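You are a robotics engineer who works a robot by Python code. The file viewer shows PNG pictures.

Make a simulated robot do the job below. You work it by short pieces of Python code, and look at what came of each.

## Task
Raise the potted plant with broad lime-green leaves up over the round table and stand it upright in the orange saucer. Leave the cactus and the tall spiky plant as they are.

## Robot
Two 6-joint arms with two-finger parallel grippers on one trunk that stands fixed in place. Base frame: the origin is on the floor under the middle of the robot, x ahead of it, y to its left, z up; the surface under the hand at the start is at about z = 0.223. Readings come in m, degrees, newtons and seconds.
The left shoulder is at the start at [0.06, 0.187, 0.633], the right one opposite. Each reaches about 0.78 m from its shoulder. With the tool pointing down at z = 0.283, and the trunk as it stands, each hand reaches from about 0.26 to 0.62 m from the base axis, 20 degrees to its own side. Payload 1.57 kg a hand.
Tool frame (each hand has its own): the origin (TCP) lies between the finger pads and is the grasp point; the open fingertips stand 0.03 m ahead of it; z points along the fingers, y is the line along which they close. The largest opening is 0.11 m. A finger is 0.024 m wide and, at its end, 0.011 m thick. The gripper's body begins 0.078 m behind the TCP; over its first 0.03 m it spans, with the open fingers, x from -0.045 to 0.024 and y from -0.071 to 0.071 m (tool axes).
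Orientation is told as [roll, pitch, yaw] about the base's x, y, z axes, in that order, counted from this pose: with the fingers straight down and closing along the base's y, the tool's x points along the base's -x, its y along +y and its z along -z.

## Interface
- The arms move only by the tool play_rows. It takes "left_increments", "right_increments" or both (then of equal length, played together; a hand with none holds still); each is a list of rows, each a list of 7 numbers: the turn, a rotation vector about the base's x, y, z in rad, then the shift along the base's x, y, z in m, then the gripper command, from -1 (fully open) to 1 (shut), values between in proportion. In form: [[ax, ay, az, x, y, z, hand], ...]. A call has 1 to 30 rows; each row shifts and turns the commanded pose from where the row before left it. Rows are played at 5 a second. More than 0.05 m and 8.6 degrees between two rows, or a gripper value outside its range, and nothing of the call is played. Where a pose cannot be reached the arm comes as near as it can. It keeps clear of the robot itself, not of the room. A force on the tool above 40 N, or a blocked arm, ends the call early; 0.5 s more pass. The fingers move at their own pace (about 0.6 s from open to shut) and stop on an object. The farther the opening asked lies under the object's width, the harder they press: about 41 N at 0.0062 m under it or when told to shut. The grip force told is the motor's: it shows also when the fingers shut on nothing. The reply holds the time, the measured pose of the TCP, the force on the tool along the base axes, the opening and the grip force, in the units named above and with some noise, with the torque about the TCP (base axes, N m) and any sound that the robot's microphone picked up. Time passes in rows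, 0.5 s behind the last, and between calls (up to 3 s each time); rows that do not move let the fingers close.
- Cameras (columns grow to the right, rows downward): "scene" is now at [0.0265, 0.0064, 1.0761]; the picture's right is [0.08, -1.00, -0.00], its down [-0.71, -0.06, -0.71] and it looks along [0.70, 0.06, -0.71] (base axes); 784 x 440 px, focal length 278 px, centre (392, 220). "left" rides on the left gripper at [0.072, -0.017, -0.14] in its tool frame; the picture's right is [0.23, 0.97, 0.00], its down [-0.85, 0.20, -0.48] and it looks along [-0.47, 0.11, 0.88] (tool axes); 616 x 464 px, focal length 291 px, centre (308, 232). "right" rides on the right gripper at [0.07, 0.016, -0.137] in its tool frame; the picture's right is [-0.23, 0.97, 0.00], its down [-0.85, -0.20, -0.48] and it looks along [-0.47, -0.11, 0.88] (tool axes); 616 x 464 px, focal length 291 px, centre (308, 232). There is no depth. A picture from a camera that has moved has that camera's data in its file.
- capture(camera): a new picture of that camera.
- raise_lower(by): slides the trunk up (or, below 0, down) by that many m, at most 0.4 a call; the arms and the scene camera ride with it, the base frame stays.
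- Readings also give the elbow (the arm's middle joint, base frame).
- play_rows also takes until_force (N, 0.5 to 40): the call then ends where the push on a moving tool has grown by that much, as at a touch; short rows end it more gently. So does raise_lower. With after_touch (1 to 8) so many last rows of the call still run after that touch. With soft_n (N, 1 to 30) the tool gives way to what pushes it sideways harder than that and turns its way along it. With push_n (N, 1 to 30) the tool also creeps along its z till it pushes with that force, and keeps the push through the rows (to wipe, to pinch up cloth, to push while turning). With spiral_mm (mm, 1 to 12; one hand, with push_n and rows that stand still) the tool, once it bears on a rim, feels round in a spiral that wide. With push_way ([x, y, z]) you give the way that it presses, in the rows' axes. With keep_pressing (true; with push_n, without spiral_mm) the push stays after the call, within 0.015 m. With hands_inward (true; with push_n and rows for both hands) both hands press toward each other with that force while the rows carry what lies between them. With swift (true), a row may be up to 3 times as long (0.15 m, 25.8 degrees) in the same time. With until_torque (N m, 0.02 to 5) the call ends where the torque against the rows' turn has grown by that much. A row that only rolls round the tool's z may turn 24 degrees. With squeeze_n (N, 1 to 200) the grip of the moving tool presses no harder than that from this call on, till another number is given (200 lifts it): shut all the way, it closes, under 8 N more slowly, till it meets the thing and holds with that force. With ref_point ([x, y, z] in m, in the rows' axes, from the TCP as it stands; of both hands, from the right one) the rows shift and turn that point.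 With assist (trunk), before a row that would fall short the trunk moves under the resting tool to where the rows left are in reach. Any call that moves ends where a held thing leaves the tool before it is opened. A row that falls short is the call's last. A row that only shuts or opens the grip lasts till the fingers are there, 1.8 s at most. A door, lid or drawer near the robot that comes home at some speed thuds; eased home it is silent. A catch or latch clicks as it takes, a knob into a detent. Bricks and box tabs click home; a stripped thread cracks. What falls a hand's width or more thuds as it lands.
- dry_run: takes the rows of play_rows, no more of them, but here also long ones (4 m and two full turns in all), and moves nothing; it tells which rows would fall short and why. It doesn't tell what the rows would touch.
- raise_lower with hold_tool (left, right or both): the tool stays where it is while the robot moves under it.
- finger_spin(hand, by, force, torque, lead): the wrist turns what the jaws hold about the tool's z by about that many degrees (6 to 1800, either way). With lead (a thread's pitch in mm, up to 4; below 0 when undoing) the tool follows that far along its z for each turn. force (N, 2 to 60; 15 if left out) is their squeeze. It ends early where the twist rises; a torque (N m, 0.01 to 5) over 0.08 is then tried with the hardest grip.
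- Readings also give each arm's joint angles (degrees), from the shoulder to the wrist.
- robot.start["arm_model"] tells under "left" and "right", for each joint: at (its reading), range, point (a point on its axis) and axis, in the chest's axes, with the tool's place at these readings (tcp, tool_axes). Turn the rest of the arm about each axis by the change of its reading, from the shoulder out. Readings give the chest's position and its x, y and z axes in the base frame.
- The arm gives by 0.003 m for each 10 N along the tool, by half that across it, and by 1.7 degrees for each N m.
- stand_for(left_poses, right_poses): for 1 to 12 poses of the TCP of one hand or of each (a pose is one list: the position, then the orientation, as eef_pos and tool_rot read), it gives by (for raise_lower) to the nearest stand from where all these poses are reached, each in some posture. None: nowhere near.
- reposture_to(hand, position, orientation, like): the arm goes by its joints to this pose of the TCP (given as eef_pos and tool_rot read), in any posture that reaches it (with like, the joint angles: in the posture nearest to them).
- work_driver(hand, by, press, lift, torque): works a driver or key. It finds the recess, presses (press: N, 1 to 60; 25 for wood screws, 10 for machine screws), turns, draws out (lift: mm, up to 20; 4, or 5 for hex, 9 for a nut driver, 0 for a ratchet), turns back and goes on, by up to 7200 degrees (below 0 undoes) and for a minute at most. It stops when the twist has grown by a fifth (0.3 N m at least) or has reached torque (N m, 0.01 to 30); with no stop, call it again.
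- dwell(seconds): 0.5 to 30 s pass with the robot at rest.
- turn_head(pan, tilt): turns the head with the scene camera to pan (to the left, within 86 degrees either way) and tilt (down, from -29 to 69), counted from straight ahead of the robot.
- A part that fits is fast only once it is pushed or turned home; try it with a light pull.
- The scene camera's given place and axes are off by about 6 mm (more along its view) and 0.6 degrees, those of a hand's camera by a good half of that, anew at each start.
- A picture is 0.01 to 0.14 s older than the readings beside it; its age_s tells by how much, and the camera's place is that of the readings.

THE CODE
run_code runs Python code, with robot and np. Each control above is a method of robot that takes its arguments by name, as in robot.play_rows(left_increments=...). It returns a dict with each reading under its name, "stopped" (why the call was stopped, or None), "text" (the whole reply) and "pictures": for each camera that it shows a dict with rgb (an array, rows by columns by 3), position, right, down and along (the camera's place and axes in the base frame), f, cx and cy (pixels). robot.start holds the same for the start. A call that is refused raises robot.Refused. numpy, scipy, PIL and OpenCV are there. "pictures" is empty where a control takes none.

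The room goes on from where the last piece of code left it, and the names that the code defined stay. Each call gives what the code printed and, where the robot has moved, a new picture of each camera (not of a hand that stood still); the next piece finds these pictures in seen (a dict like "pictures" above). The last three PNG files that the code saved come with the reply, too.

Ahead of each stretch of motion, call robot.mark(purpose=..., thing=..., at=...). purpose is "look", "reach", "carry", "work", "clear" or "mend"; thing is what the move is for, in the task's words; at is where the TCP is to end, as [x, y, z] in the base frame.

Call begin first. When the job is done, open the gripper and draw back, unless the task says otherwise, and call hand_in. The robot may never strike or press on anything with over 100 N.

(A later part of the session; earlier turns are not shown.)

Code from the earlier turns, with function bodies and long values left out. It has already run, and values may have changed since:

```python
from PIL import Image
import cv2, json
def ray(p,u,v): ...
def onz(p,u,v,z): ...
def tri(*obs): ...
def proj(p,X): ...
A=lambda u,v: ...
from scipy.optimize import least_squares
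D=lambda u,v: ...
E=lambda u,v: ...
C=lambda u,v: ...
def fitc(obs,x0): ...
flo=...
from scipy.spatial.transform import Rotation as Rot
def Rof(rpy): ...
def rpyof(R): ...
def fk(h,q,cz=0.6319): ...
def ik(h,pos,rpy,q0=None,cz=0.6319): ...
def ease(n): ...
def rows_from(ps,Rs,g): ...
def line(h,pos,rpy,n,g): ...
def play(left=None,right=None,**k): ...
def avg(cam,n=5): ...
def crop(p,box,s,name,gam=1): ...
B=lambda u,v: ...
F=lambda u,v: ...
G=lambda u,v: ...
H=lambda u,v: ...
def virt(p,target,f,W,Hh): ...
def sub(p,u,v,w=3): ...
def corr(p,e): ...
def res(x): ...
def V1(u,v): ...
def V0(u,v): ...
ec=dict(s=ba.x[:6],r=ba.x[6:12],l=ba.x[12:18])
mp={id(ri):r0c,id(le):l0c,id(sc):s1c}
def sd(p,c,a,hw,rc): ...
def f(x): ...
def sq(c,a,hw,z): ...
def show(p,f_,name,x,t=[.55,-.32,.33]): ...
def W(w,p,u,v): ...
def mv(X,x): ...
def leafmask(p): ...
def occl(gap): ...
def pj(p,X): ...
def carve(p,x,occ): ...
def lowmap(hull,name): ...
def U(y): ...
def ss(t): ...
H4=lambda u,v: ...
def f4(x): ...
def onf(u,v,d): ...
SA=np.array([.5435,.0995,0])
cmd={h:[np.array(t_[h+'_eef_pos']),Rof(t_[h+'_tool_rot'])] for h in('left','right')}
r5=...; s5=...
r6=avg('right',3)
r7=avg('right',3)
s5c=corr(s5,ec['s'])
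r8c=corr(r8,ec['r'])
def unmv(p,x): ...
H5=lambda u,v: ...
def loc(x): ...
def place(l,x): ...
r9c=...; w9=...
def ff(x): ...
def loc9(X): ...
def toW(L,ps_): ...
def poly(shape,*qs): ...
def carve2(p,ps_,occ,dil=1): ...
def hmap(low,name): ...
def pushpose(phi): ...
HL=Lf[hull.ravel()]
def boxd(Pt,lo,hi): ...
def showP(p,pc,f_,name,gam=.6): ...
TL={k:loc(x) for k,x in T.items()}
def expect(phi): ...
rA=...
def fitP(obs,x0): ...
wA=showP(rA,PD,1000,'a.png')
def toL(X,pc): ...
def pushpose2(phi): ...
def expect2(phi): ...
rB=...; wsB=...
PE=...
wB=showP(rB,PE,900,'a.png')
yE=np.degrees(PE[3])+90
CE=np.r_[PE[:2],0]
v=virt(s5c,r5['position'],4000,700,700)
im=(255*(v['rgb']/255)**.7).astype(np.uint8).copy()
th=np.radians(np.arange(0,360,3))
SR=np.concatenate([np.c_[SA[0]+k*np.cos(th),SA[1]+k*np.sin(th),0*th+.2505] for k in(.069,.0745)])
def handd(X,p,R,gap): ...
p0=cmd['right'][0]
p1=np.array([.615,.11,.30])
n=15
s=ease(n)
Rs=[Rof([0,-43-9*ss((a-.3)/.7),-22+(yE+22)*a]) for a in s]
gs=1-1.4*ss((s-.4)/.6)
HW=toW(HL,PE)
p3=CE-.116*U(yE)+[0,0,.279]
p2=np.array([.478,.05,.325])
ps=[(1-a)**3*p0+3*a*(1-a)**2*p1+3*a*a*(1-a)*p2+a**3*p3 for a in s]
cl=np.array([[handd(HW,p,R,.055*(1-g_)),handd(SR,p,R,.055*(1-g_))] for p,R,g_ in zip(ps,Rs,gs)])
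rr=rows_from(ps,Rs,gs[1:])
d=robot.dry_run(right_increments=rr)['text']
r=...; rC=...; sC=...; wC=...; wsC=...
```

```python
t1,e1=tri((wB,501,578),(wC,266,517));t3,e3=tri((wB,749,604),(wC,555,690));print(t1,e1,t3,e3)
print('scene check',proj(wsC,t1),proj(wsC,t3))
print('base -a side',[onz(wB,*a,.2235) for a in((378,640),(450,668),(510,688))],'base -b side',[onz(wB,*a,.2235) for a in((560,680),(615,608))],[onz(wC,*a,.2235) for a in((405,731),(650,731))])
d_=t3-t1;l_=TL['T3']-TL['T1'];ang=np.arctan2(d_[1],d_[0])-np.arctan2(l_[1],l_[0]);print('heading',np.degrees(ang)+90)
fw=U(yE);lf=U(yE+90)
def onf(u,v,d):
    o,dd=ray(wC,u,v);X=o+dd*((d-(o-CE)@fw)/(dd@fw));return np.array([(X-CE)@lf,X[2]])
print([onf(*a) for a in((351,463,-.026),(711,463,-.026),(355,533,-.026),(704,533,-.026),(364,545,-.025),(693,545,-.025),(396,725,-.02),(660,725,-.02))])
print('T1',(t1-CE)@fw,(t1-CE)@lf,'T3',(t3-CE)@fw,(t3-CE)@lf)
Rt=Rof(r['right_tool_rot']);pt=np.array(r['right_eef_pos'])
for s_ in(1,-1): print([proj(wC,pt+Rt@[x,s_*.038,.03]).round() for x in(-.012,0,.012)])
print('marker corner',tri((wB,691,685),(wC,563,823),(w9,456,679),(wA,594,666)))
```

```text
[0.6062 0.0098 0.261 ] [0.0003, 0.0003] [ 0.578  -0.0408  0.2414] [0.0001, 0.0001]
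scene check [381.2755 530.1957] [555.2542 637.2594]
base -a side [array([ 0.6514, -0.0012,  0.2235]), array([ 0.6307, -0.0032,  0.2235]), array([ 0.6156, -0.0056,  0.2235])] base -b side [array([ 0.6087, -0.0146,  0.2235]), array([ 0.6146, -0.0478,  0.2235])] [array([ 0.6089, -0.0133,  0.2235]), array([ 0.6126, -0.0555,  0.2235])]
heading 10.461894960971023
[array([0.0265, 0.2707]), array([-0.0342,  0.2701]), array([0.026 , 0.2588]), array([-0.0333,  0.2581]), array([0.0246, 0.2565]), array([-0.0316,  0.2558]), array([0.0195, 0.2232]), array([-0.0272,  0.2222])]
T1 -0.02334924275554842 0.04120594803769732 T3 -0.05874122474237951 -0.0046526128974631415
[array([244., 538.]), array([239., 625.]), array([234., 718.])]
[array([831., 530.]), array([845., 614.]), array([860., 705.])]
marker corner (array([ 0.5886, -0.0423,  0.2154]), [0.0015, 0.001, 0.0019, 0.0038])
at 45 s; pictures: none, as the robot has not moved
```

```python
print('marker corner',tri((wB,691,685),(wC,563,823),(wA,594,666)))
G3=CE-.0255*fw-.0037*lf+[0,0,.2483]
p0,Ra=cmd['right'];n=12;s=ease(n)
ps=[np.r_[(p0+(G3-p0)*a)[:2],p0[2]+(G3[2]-p0[2])*(1-(1-a)**1.5)] for a in s];Rs=[Rof([0,-52-12.5*a,yE]) for a in s]
print([round(handd(SR,p,R,.076),3) for p,R in zip(ps,Rs)],[round((p+R@[.012,0,.03])[2],4) for p,R in zip(ps,Rs)])
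rr=rows_from(ps,Rs,-.4);d=robot.dry_run(right_increments=rr)['text'];print(d)
if d.startswith('every'):
    robot.mark(purpose='reach',thing='potted plant with broad lime-green leaves',at=list(map(float,G3)))
    r=play(right=rr,until_force=3)
    rD=corr(avg('right',4),ec['r']);sD=corr(avg('scene',3),ec['s']);lD=corr(avg('left',3),ec['l'])
    PE2=PE.copy();PE2[:3]+=-.0037*lf
    wD=showP(rD,PE2,1000,'a.png');wsD=showP(sD,PE2,3000,'b.png');wlD=showP(lD,PE2,3000,'c.png')
```

```text
marker corner (array([ 0.5896, -0.0434,  0.2143]), [0.0011, 0.0023, 0.003])
[np.float64(0.02), np.float64(0.019), np.float64(0.018), np.float64(0.016), np.float64(0.013), np.float64(0.011), np.float64(0.012), np.float64(0.012), np.float64(0.013), np.float64(0.013), np.float64(0.014), np.float64(0.012), np.float64(0.011)] [np.float64(0.2511), np.float64(0.2504), np.float64(0.2483), np.float64(0.2451), np.float64(0.2412), np.float64(0.2371), np.float64(0.2332), np.float64(0.2298), np.float64(0.2272), np.float64(0.2256), np.float64(0.2248), np.float64(0.2245), np.float64(0.2246)]
every row is in reach
time: 49.4
left_eef_pos: [0.4292, 0.2794, 0.4814]
left_tool_rot: [0.0, -19.9, -40.1]
left_wrist_force: [0.4, 0.4, -0.7]
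left_ft_torque: [0.0, 0.0, 0.01]
left_finger_gap: 0.1099
left_grasp_force: 0.1
left_joint angles: [25.5, 12.3, 0.0, 100.5, 21.0, 60.4, -75.0]
left_elbow: [0.1443, 0.2303, 0.7771]
right_eef_pos: [0.6119, -0.0347, 0.2483]
right_tool_rot: [-0.2, -64.4, 8.8]
right_wrist_force: [-0.2, 0.5, -0.7]
right_ft_torque: [-0.01, 0.02, 0.04]
right_finger_gap: 0.0759
right_grasp_force: 0.0
right_joint angles: [-19.7, 65.3, 0.0, 103.5, 12.7, -53.4, -2.8]
right_elbow: [0.3173, -0.0936, 0.5906]
right joints allow a turn about the tool's z of: [170.0, -170.0]
trunk travel left (down, up): [-0.033, 0.957]
chest position: [0.0011, 0.0, 0.5049]
chest axes: [[1.0, 0.0, -0.0014], [0.0, 1.0, -0.0008], [0.0014, 0.0008, 1.0]]
head pan, tilt: [4.6, 45.1]
at 49 s; pictures: scene, right, a.png, b.png, c.png
```

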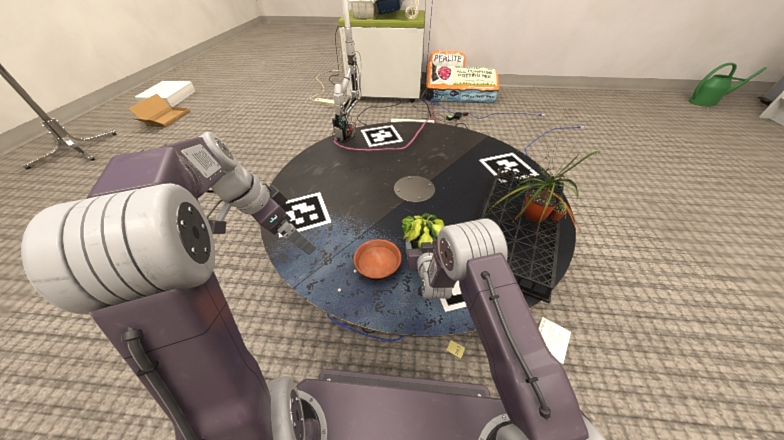

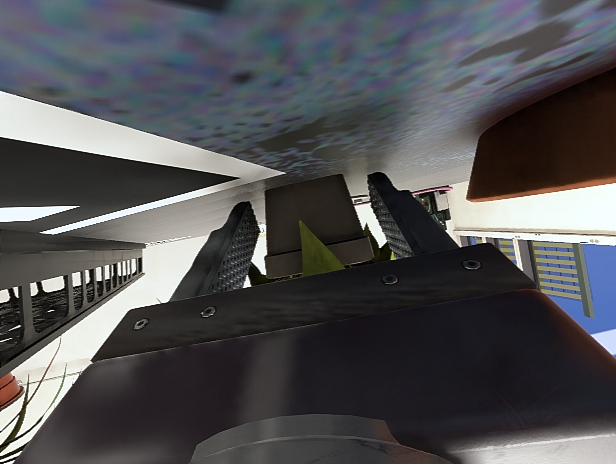

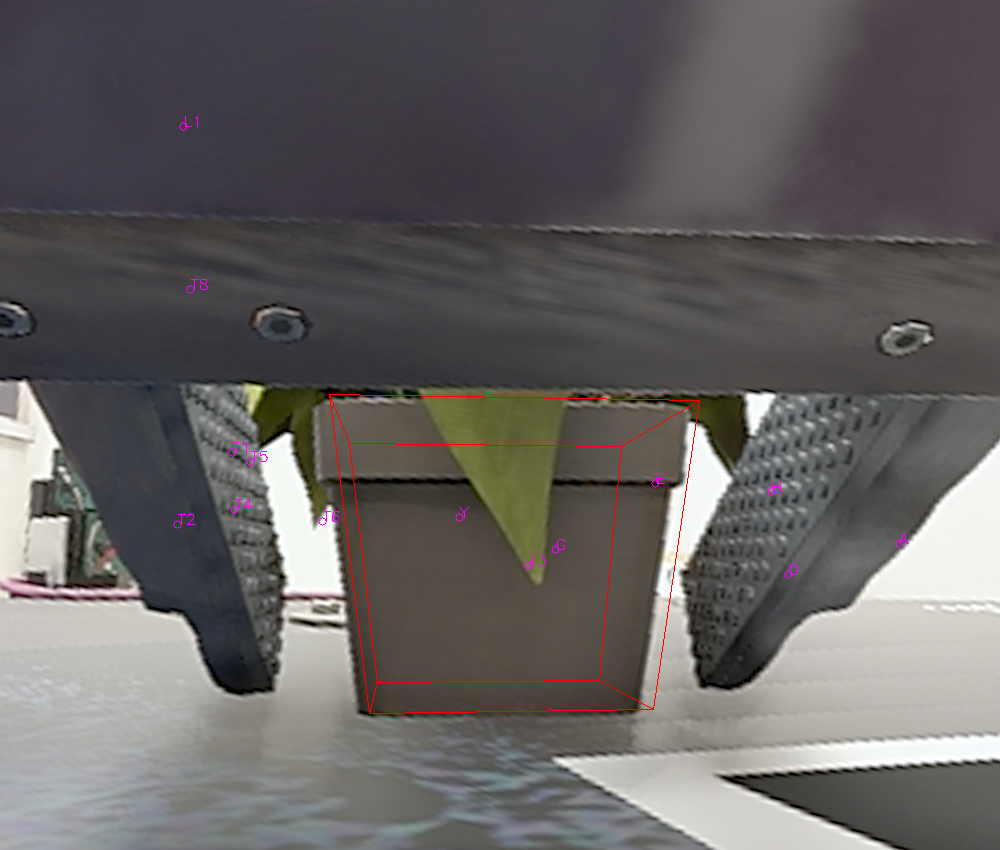

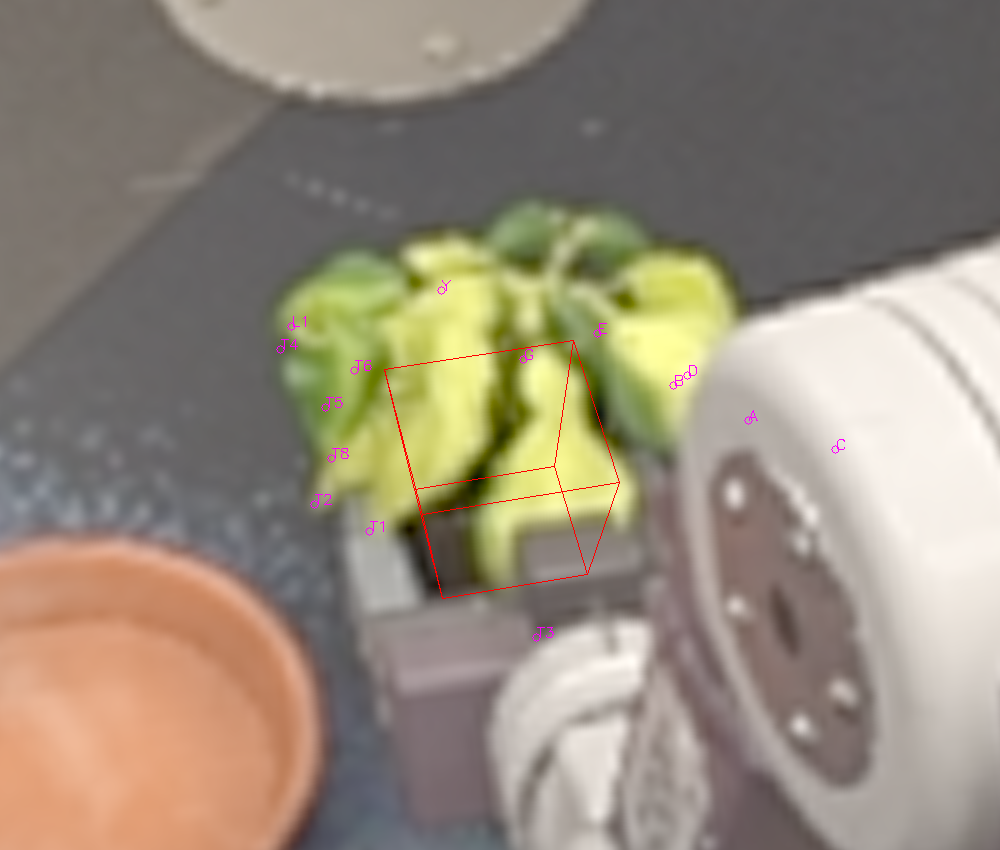

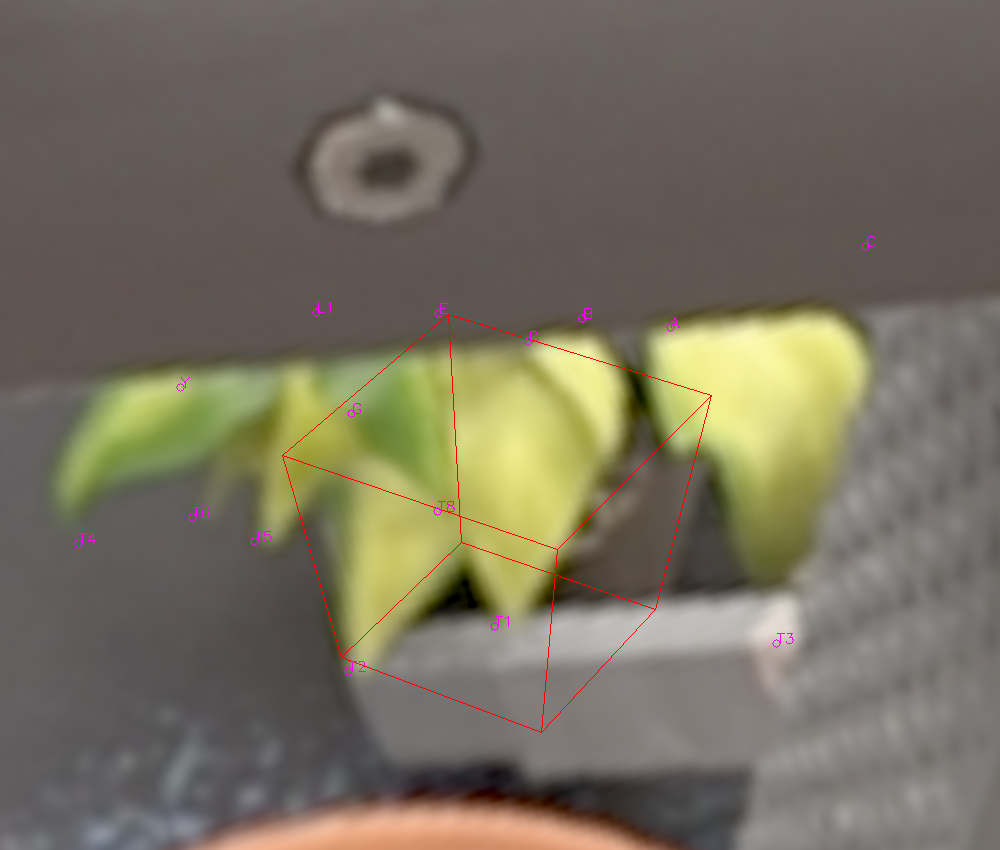

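```python
r=play(right=[[0]*6+[g_] for g_ in(-.2,0,1,1)],squeeze_n=200)
rE=corr(avg('right',3),ec['r']);rg=r
if .05<r['right_finger_gap']<.063:
    robot.mark(purpose='carry',thing='potted plant with broad lime-green leaves',at=[0.527,0.095,0.256])
    r=play(right=line('right',cmd['right'][0]+[0,0,.035],[0,-64.5,yE],6,1))
rF=corr(avg('right',3),ec['r'])
Image.fromarray(np.hstack([np.array(crop(p,(235,150,405,290),3,'a.png',.55))[::-1,::-1] for p in(rD,rE,rF)])).save('a.png')
```

```text
time: 50.8
left_eef_pos: [0.4291, 0.2795, 0.4814]
left_tool_rot: [0.0, -19.9, -40.1]
left_wrist_force: [-0.1, -0.2, 0.4]
left_mean force: [0.04, -0.05, -0.07]
left_ft_torque: [0.01, -0.01, -0.03]
left_finger_gap: 0.1099
left_grasp_force: 0.1
left_joint angles: [25.5, 12.3, 0.0, 100.5, 21.0, 60.4, -75.0]
left_elbow: [0.1438, 0.2281, 0.7782]
right_eef_pos: [0.6114, -0.0344, 0.2484]
right_tool_rot: [-0.3, -64.6, 8.8]
right_wrist_force: [-1.5, -1.0, 3.1]
right_mean force: [-0.5, -0.13, 1.34]
right_ft_torque: [0.03, 0.02, -0.01]
right_finger_gap: 0.0585
right_grasp_force: 40.0
right_joint angles: [-19.8, 65.4, 0.0, 103.5, 12.7, -53.8, -2.8]
right_elbow: [0.3173, -0.0936, 0.5906]
right joints allow a turn about the tool's z of: [170.0, -170.0]
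trunk travel left (down, up): [-0.033, 0.957]
chest position: [0.0009, 0.0, 0.5049]
chest axes: [[1.0, 0.0, -0.001], [0.0, 1.0, -0.0008], [0.001, 0.0008, 1.0]]
head pan, tilt: [4.6, 45.1]
time: 52.2
left_eef_pos: [0.4292, 0.2794, 0.4814]
left_tool_rot: [0.0, -19.9, -40.1]
left_wrist_force: [0.4, -0.3, 0.2]
left_ft_torque: [0.0, -0.02, 0.01]
left_finger_gap: 0.1099
left_grasp_force: 0.0
left_joint angles: [25.5, 12.2, 0.0, 100.5, 21.0, 60.4, -75.0]
left_elbow: [0.1458, 0.2244, 0.7777]
right_eef_pos: [0.6104, -0.0351, 0.2824]
right_tool_rot: [-0.4, -64.4, 8.8]
right_wrist_force: [0.4, -0.2, -1.5]
right_ft_torque: [-0.04, 0.02, 0.03]
right_finger_gap: 0.0585
right_grasp_force: 39.9
right_joint angles: [-19.8, 58.9, 0.0, 107.3, 13.3, -51.0, -3.6]
right_elbow: [0.3063, -0.0974, 0.6238]
right joints allow a turn about the tool's z of: [170.0, -170.0]
trunk travel left (down, up): [-0.033, 0.957]
chest position: [0.0012, 0.0, 0.5049]
chest axes: [[1.0, 0.0, -0.0015], [0.0, 1.0, -0.0008], [0.0015, 0.0008, 1.0]]
head pan, tilt: [4.6, 45.1]
at 52 s; pictures: scene, right, a.png
```

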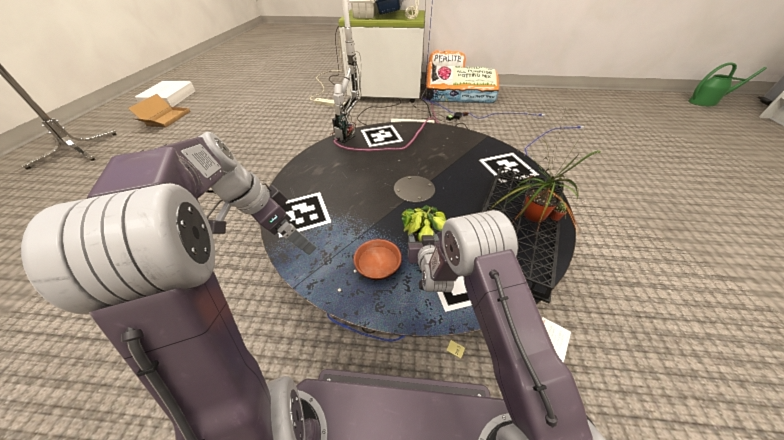

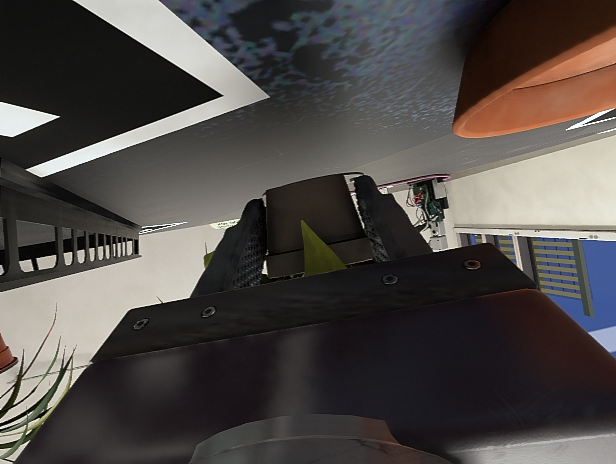

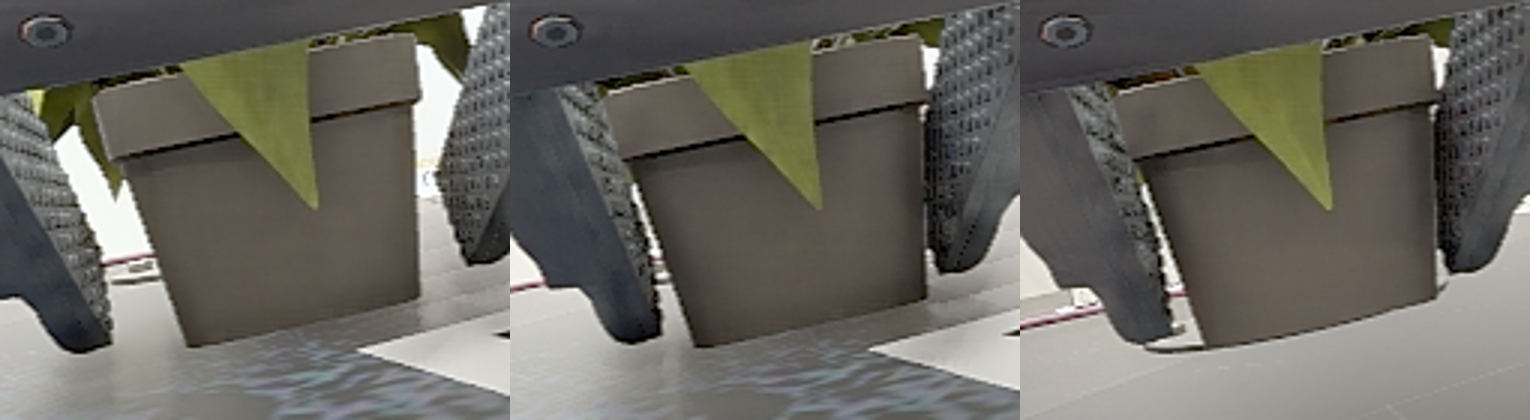

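```python
def shift(p,q,u,v,w=7):
    a=np.asarray(p['rgb'],np.float32).mean(2);b=np.asarray(q['rgb'],np.float32).mean(2)
    A_=cv2.getRectSubPix(a,(2*w+1,2*w+1),(u,v));nz=lambda x:(x-x.mean())/x.std();best=None
    for dx in np.arange(-2,2.01,.1):
        for dy in np.arange(-2,2.01,.1):
            e=((nz(cv2.getRectSubPix(b,(2*w+1,2*w+1),(u+dx,v+dy)))-nz(A_))**2).mean()
            if best is None or e<best[0]:best=(e,dx,dy)
    return np.round(best,2)
print([shift(rE,rF,*a) for a in((304,226),(345,241),(285,252))])
print('first grip',[shift(r6,r7,*a) for a in((302,219),(345,238),(285,249))])
Image.fromarray(np.hstack([np.array(crop(p,(250,160,390,285),5,'a.png',.5))[::-1,::-1] for p in(rE,rF)])).save('a.png')
```

```text
[array([ 0.08, -0.1 , -0.1 ]), array([ 0.02, -0.1 ,  0.1 ]), array([0.04, 0.2 , 0.  ])]
first grip [array([0.03, 0.  , 0.1 ]), array([0.05, 0.1 , 0.1 ]), array([ 0.04, -0.1 ,  0.1 ])]
at 52 s; pictures: a.png
```

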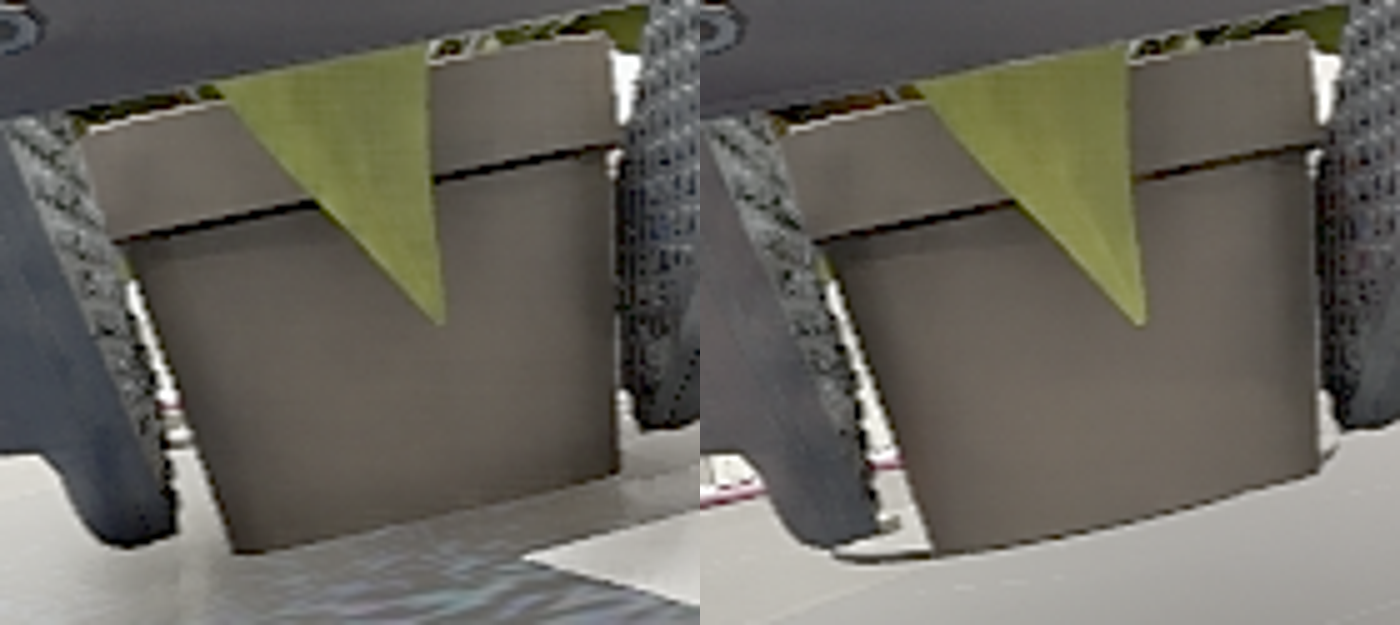

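```python
def orange_edge(p,box,keep):
    a=np.asarray(p['rgb'],float);m_=((a[...,0]>1.35*a[...,1])&(a[...,0]>a[...,2]+35)).astype(np.uint8);mm=np.zeros_like(m_);mm[box[1]:box[3],box[0]:box[2]]=1
    c=max(cv2.findContours(m_*mm,cv2.RETR_EXTERNAL,cv2.CHAIN_APPROX_NONE)[0],key=len)[:,0]
    c=[q for q in c if 2<q[0]<p['rgb'].shape[1]-3 and q[1]>2 and keep(*q)]
    return [(p,*q) for q in c[::max(1,len(c)//14)]]
ro=orange_edge(rB,(0,0,470,135),lambda u,v:1)+orange_edge(rA,(370,0,616,210),lambda u,v:v>175-(u-378)*.3)+orange_edge(r9c,(405,60,616,200),lambda u,v:v>183-(u-416)*.35)+orange_edge(rC,(400,30,616,200),lambda u,v:v>187-(u-406)*.35)+orange_edge(r8c,(280,0,480,80),lambda u,v:v>25)+orange_edge(sC,(345,232,404,285),lambda u,v:v<270)+orange_edge(rD,(460,60,616,206),lambda u,v:v>180 and u>475)
def ff(x):
    Cc=np.c_[x[0]+x[3]*np.cos(np.linspace(0,6.283,3000)),x[1]+x[3]*np.sin(np.linspace(0,6.283,3000)),np.full(3000,x[2])];o=[]
    for p,u,v in ro:
        oo,d_=ray(p,u,v);o.append(np.linalg.norm(np.cross(Cc-oo,d_),axis=1).min())
    return o
o=least_squares(ff,[.543,.099,.249,.074],loss='soft_l1',f_scale=.001,diff_step=1e-3);print('rim',o.x,np.abs(o.fun).max())
print('floor',fitc([(rB,*a) for a in((100,10),(160,48),(240,66),(310,52),(370,8))]+[(rA,*a) for a in((391,152),(430,173),(500,156),(570,114),(610,60))]+[(mp[id(p)],u,v) for p,u,v in flo],[.54,.1,.23,.06]))
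yP=18;PT=np.r_[o.x[:2],0]-.016*U(yP)
for zf in(.227,.231):
    p=PT+[0,0,zf+.0255];print(zf,[round(handd(SR,p,Rof([0,-62.5,yP]),g_),4) for g_ in(.0585,.068,.074)],ik('right',p,[0,-62.5,yP],r['right_joint angles'],cz=.505))
```

```text
rim [0.5451 0.1026 0.2499 0.0737] 0.004163605568739178
floor (array([0.5444, 0.1014, 0.2307, 0.0595]), np.float64(0.0028))
0.227 [np.float64(0.0055), np.float64(0.0033), np.float64(0.0017)] (array([-39.4,  62.7,   0. , 107.7,  23.7, -53.6,  -4.2]), 0.0)
0.231 [np.float64(0.0087), np.float64(0.0062), np.float64(0.0045)] (array([-39.4,  62. ,   0. , 108.2,  23.8, -53.3,  -4.4]), 0.0)
at 52 s; pictures: none, as the robot has not moved
```

```python
SA=np.array([.5447,.1018,0]);SR=np.concatenate([np.c_[SA[0]+k*np.cos(th),SA[1]+k*np.sin(th),0*th+.2505] for k in(.069,.0745)])
PT=SA-.017*U(yP);p0=cmd['right'][0];p3=PT+[0,0,.269];p1=p0+[-.004,.005,.09];p2=PT+[0,0,.385];n=18;s=ease(n)
ps=[(1-a)**3*p0+3*a*(1-a)**2*p1+3*a*a*(1-a)*p2+a**3*p3 for a in s];Rs=[Rof([0,-64.5+1.5*ss(a),yE+(yP-yE)*ss(a)]) for a in s]
cl=[round(float(handd(SR,p,R,.0585)),3) for p,R in zip(ps,Rs)];print(cl)
rr=rows_from(ps,Rs,1);d=robot.dry_run(right_increments=rr)['text'];print(d)
if d.startswith('every') and min(cl)>.008:
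    robot.mark(purpose='carry',thing='potted plant with broad lime-green leaves',at=list(map(float,PT+[0,0,.256])))
    r=play(right=rr)
    rG=corr(avg('right',3),ec['r']);lG=corr(avg('left',3),ec['l'])
    print([shift(rE,rG,*a) for a in((304,226),(345,241),(285,252))])
    PF=np.r_[(PT+.025*U(yP))[:2],.243,np.radians(yP-90)]
    showP(rG,PF,700,'a.png');showP(lG,PF,2000,'b.png')
```

```text
[0.039, 0.04, 0.043, 0.047, 0.053, 0.06, 0.065, 0.071, 0.077, 0.081, 0.077, 0.069, 0.058, 0.047, 0.038, 0.031, 0.024, 0.02, 0.018]
every row is in reach
time: 56.3
left_eef_pos: [0.4292, 0.2796, 0.4813]
left_tool_rot: [0.0, -19.9, -40.1]
left_wrist_force: [1.3, 0.1, 1.0]
left_ft_torque: [-0.01, -0.02, -0.02]
left_finger_gap: 0.1099
left_grasp_force: 0.0
left_joint angles: [25.4, 12.3, 0.0, 100.5, 21.0, 60.4, -75.0]
left_elbow: [0.1458, 0.2244, 0.7777]
right_eef_pos: [0.5279, 0.097, 0.2691]
right_tool_rot: [-0.2, -63.1, 18.3]
right_wrist_force: [0.4, -0.1, -1.3]
right_ft_torque: [-0.02, 0.1, 0.03]
right_finger_gap: 0.0585
right_grasp_force: 39.5
right_joint angles: [-39.5, 59.6, 0.0, 110.3, 23.9, -53.9, -4.6]
right_elbow: [0.2613, -0.0187, 0.6182]
right joints allow a turn about the tool's z of: [170.0, -160.0]
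trunk travel left (down, up): [-0.033, 0.957]
chest position: [0.001, 0.0002, 0.5049]
chest axes: [[1.0, 0.0, -0.0013], [0.0, 1.0, -0.0011], [0.0013, 0.0011, 1.0]]
head pan, tilt: [4.6, 45.1]
[array([ 0.1, -0.1,  0. ]), array([0.03, 0.2 , 0.  ]), array([0.02, 0.1 , 0.  ])]
at 56 s; pictures: scene, right, a.png, b.png
```

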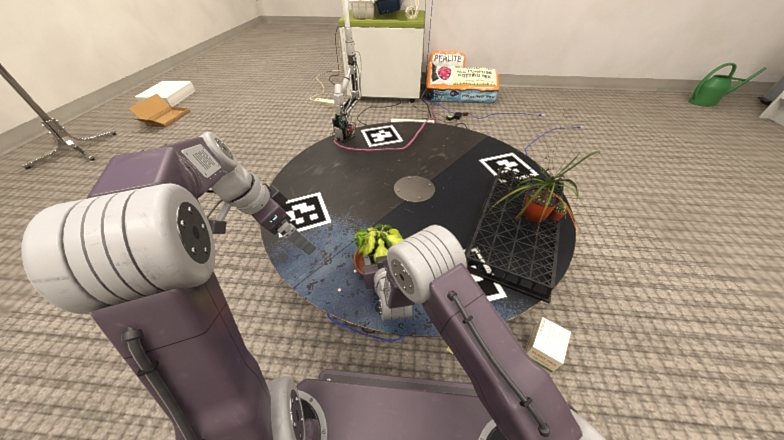

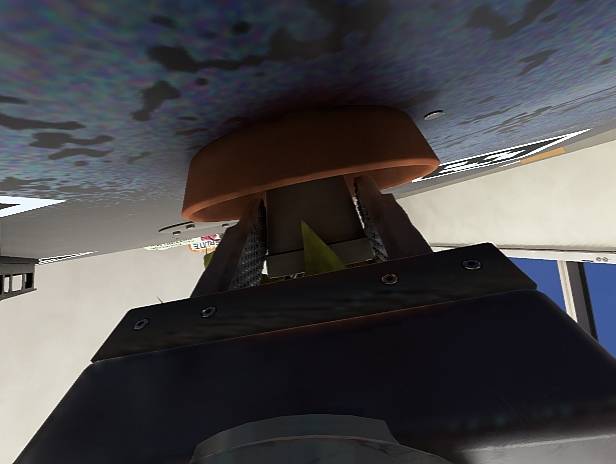

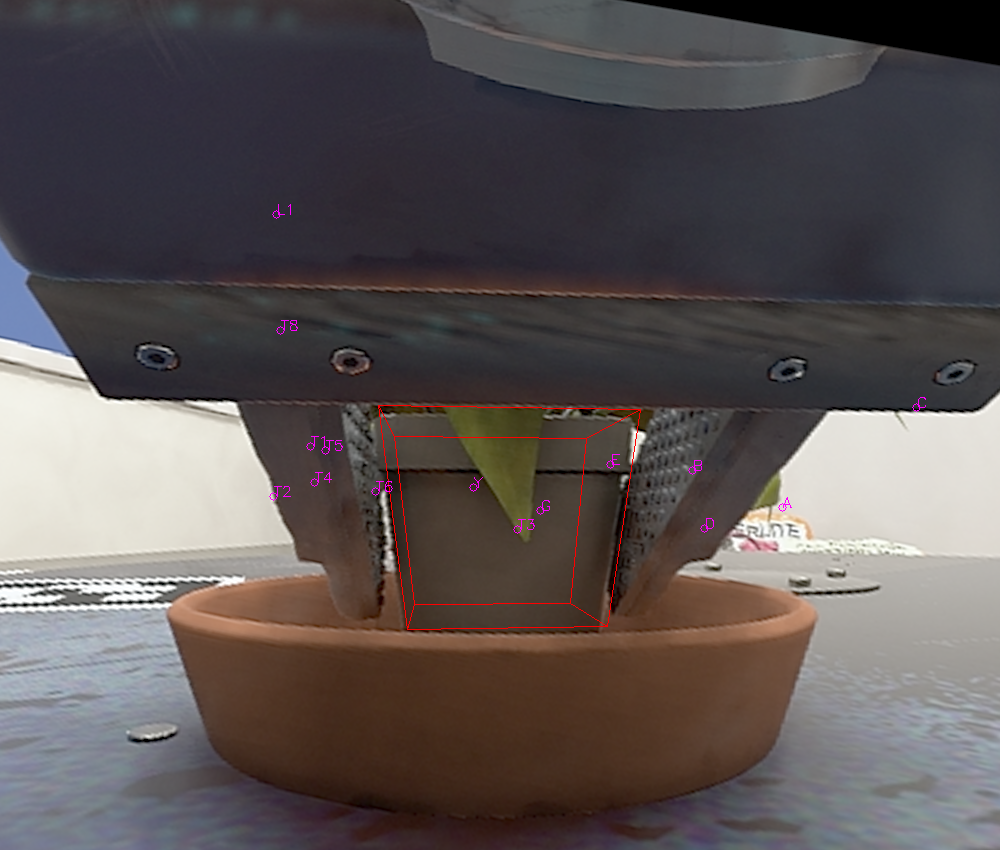

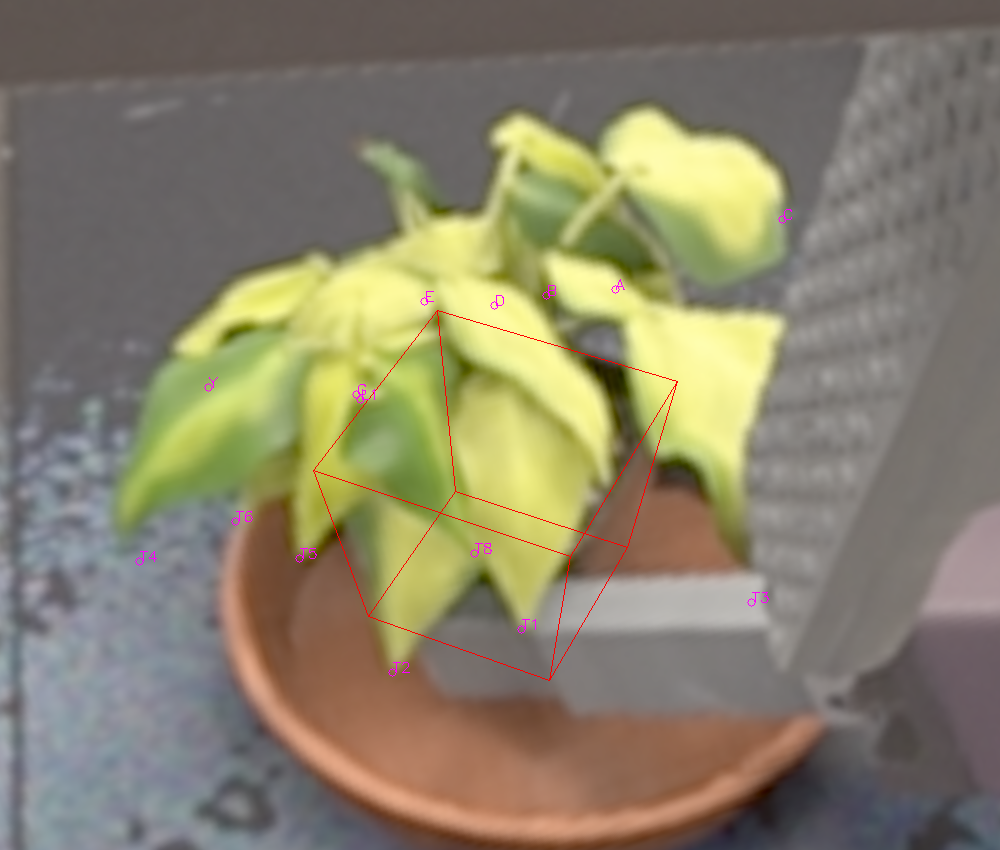

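```python
sh=(.002*U(yP+90)+.001*U(yP))/3
rr=[[0,0,0,float(sh[0]),float(sh[1]),-.003,1]]*3+[[0,0,0,0,0,-.0012,1]]*9
r=play(right=rr,until_force=2.5)
```

```text
time: 58.4
left_eef_pos: [0.4292, 0.2796, 0.4812]
left_tool_rot: [-0.1, -19.9, -40.1]
left_wrist_force: [-1.0, -0.4, 0.4]
left_ft_torque: [0.02, 0.0, 0.0]
left_finger_gap: 0.1099
left_grasp_force: 0.0
left_joint angles: [25.5, 12.3, 0.0, 100.4, 21.0, 60.4, -75.0]
left_elbow: [0.1458, 0.2263, 0.7767]
right_eef_pos: [0.529, 0.1002, 0.2572]
right_tool_rot: [-0.3, -63.2, 18.2]
right_wrist_force: [-0.5, -0.8, 0.7]
right_ft_torque: [0.0, -0.03, 0.01]
right_finger_gap: 0.0585
right_grasp_force: 39.9
right_joint angles: [-39.8, 61.9, 0.0, 108.6, 24.1, -54.5, -4.4]
right_elbow: [0.2653, -0.0152, 0.6098]
right joints allow a turn about the tool's z of: [170.0, -160.0]
trunk travel left (down, up): [-0.033, 0.957]
chest position: [0.0009, 0.0002, 0.5049]
chest axes: [[1.0, 0.0, -0.0011], [0.0, 1.0, -0.0011], [0.0011, 0.0011, 1.0]]
head pan, tilt: [4.6, 45.1]
stopped in row 8 (right hand): the force on the tool changed by as much as was asked; the commanded pose now lies on the row's line, as far along as the tool got
at 58 s; pictures: scene, right
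```

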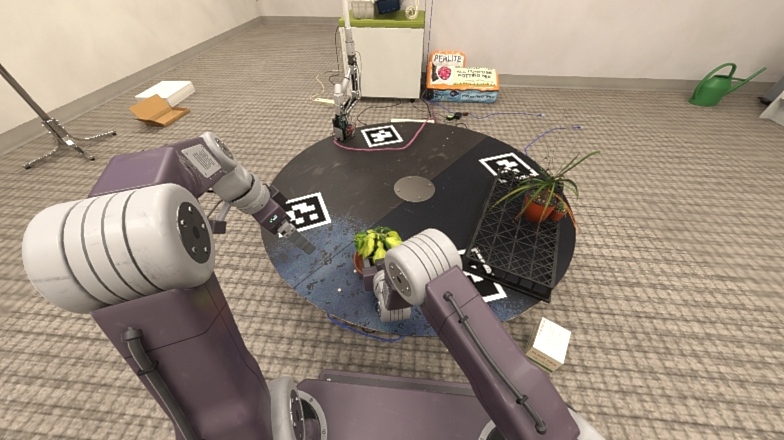

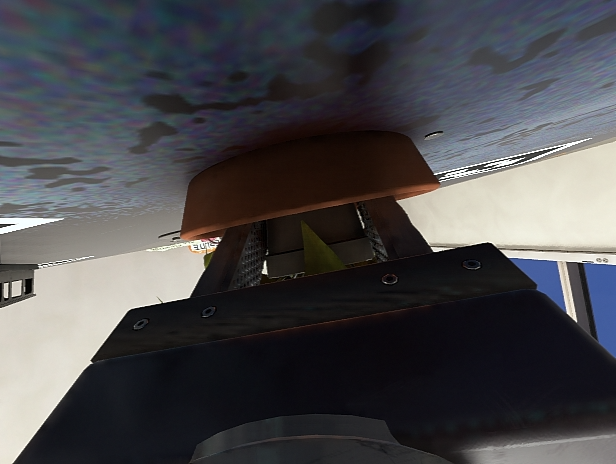

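```python
p0,Ra=cmd['right'];PF=np.r_[(p0+.025*U(yP))[:2],.231,np.radians(yP-90)]
n=12;s=ease(n);ps=[];Rs=[]
for a in s:
    d_=.105*a;R=Rot.from_rotvec(U(yP+90)*np.radians(14*a)).as_matrix()@Ra
    ps.append(p0-d_*U(yP)+[0,0,.43*d_+.035*ss((d_-.015)/.09)]);Rs.append(R)
t1w=toW(np.array([[-.045,-.0233,.0378]]),PF)
cl=np.array([[handd(SR,p,R,.072),handd(t1w,p,R,.072),(p+R@[.012,0,.03])[2]] for p,R in zip(ps,Rs)]);print(cl.T)
rr=[[0]*6+[g_] for g_ in(-.15,-.31)]+rows_from(ps,Rs,[-.31]*9+[-.55,-.8,-1])
d=robot.dry_run(right_increments=rr)['text'];print(d)
if d.startswith('every') and cl[:,0].min()>.003:
    robot.mark(purpose='clear',thing='potted plant with broad lime-green leaves',at=list(map(float,ps[-1])))
    r=play(right=rr)
    rH=corr(avg('right',3),ec['r']);lH=corr(avg('left',3),ec['l']);sH=corr(avg('scene',3),ec['s'])
    showP(rH,PF,1000,'a.png');showP(lH,PF,1800,'b.png')
    Image.fromarray(np.vstack([np.array(crop(p,(330,140,620,310),3,'c.png',.8)) for p in(s5,sH)])).save('c.png')
```

```text
[[0.0042 0.0041 0.0039 0.0032 0.0034 0.0079 0.0157 0.0289 0.0419 0.0536
  0.062  0.0669 0.0685]
 [0.     0.     0.     0.0007 0.0011 0.0103 0.0284 0.0471 0.0642 0.0782
  0.088  0.0938 0.0956]
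 [0.233  0.2336 0.2356 0.2388 0.2445 0.254  0.2663 0.2794 0.2911 0.2999
  0.3053 0.3079 0.3087]]
every row is in reach
time: 62.1
left_eef_pos: [0.4291, 0.2795, 0.4814]
left_tool_rot: [0.0, -19.9, -40.1]
left_wrist_force: [-1.0, 0.1, 0.0]
left_ft_torque: [0.01, 0.02, 0.0]
left_finger_gap: 0.1099
left_grasp_force: 0.0
left_joint angles: [25.5, 12.3, 0.0, 100.4, 21.0, 60.4, -75.0]
left_elbow: [0.1448, 0.2277, 0.7766]
right_eef_pos: [0.4299, 0.0653, 0.338]
right_tool_rot: [0.3, -49.1, 17.9]
right_wrist_force: [0.0, -0.1, -0.5]
right_ft_torque: [-0.02, 0.01, 0.02]
right_finger_gap: 0.1098
right_grasp_force: 0.1
right_joint angles: [-45.1, 31.6, 0.0, 133.2, 35.4, -36.1, -11.3]
right_elbow: [0.186, -0.0613, 0.7338]
right joints allow a turn about the tool's z of: [180.0, -160.0]
trunk travel left (down, up): [-0.033, 0.957]
chest position: [0.0008, 0.0001, 0.5049]
chest axes: [[1.0, 0.0, -0.0008], [0.0, 1.0, -0.001], [0.0008, 0.001, 1.0]]
head pan, tilt: [4.6, 45.1]
at 62 s; pictures: scene, right, a.png, b.png, c.png
```

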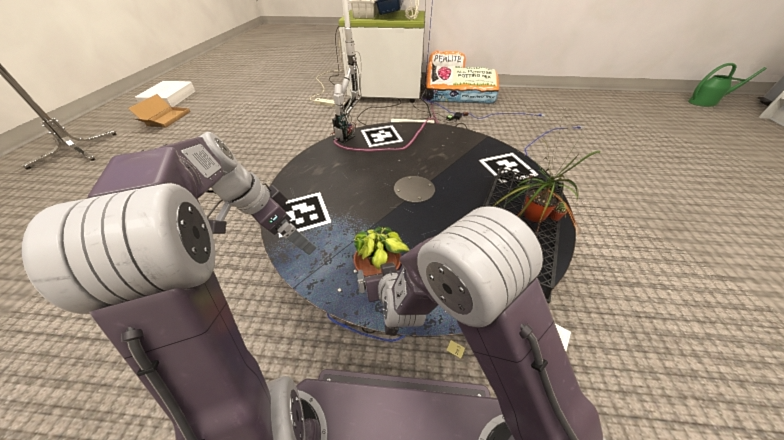

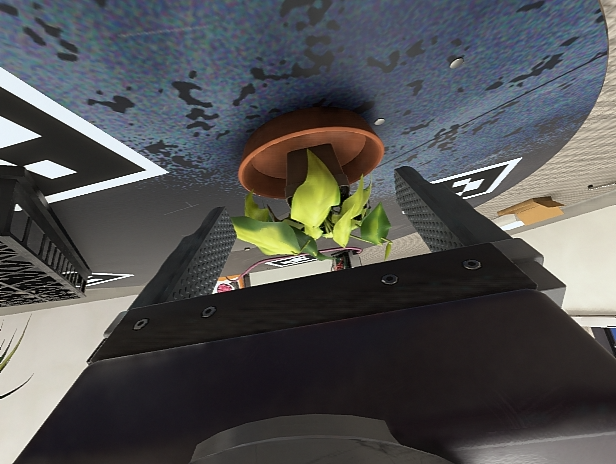

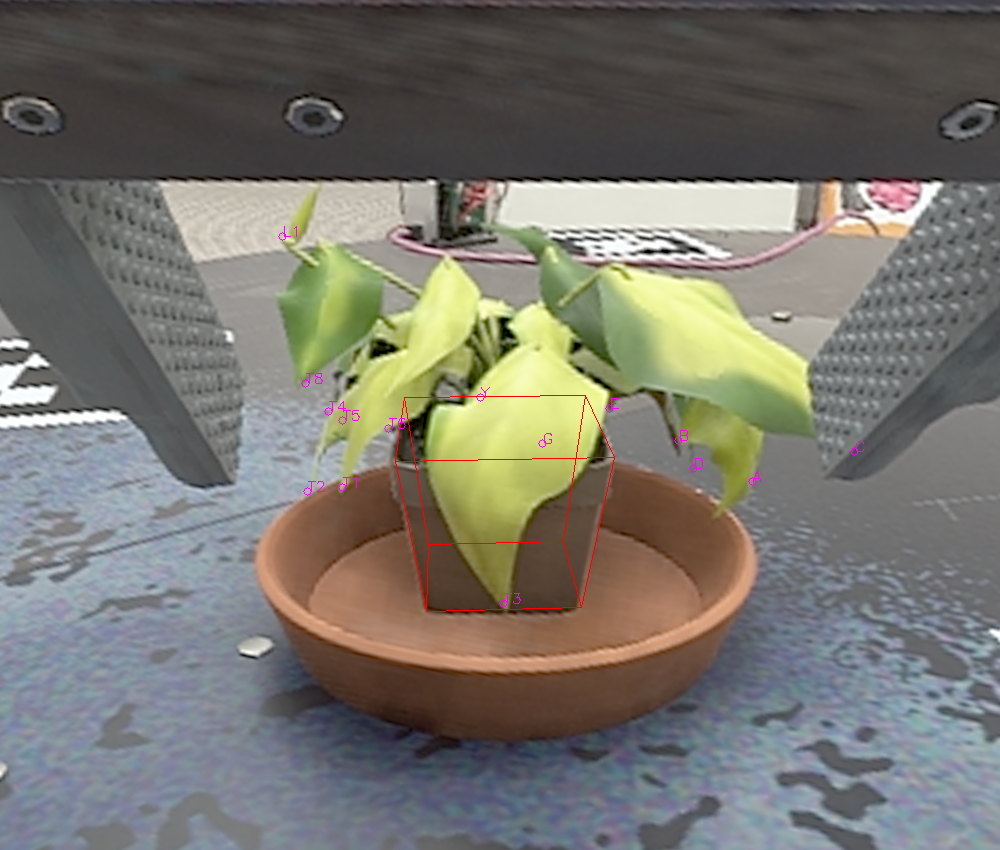

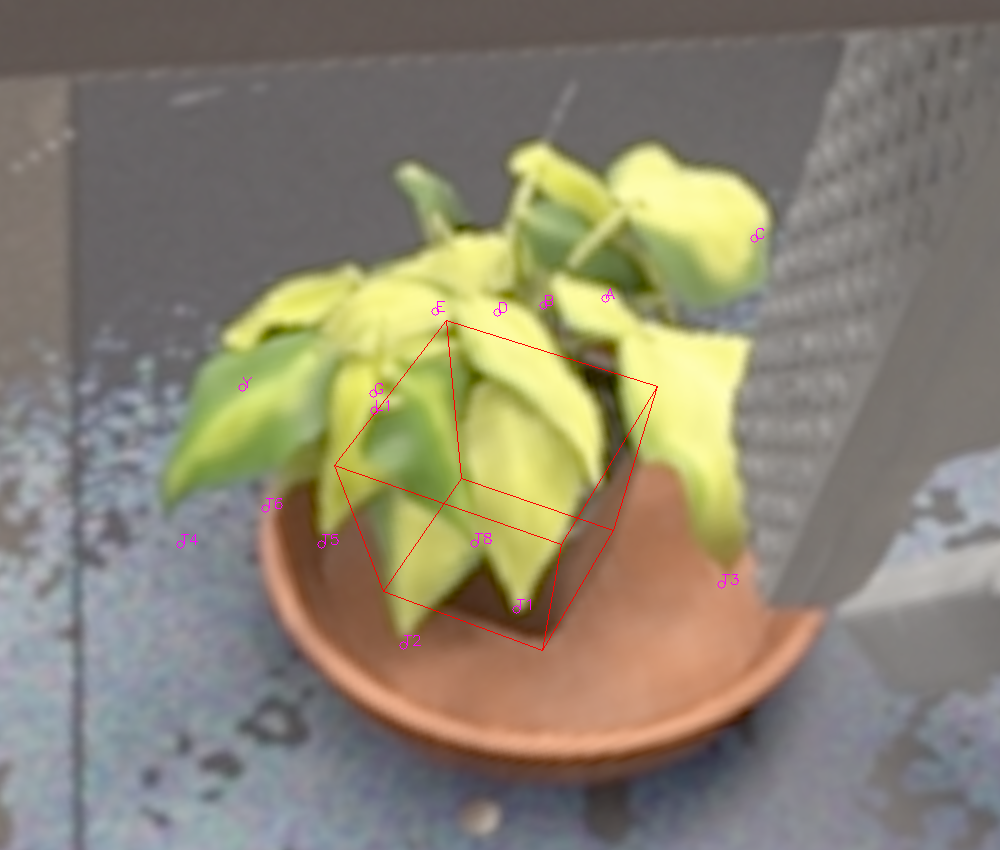

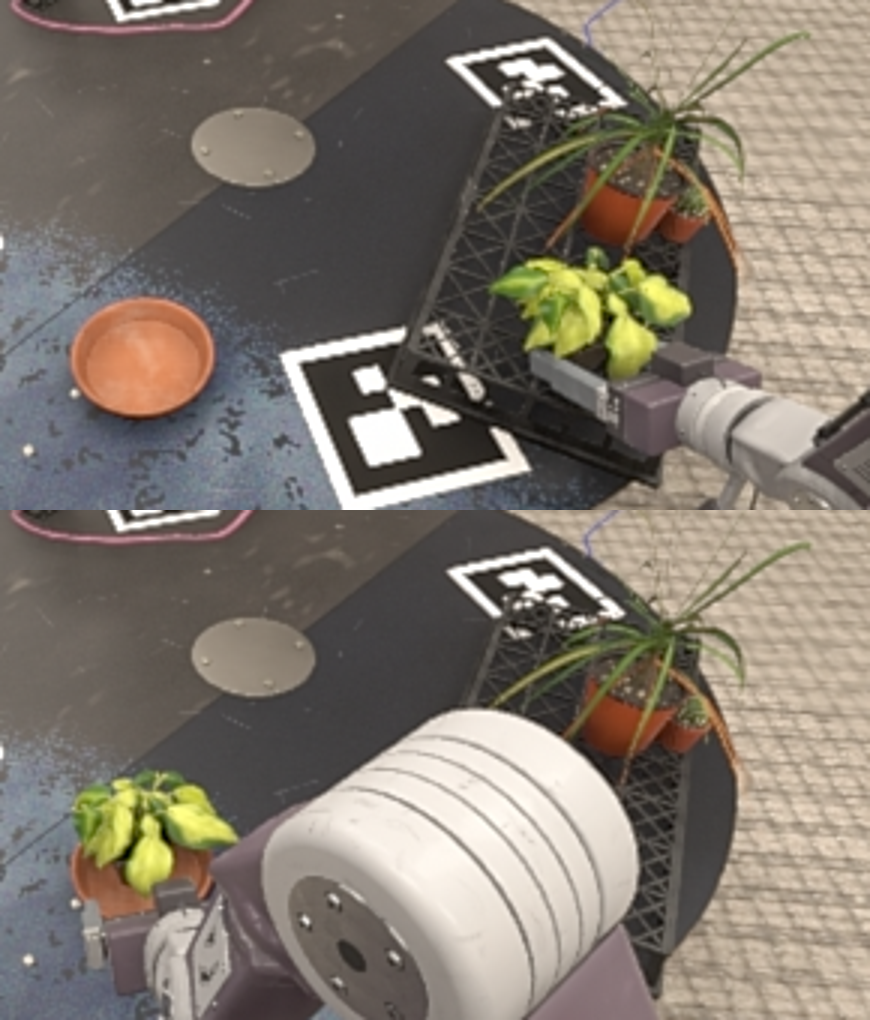

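Request:
hand_in()

```text
Handed in.
```

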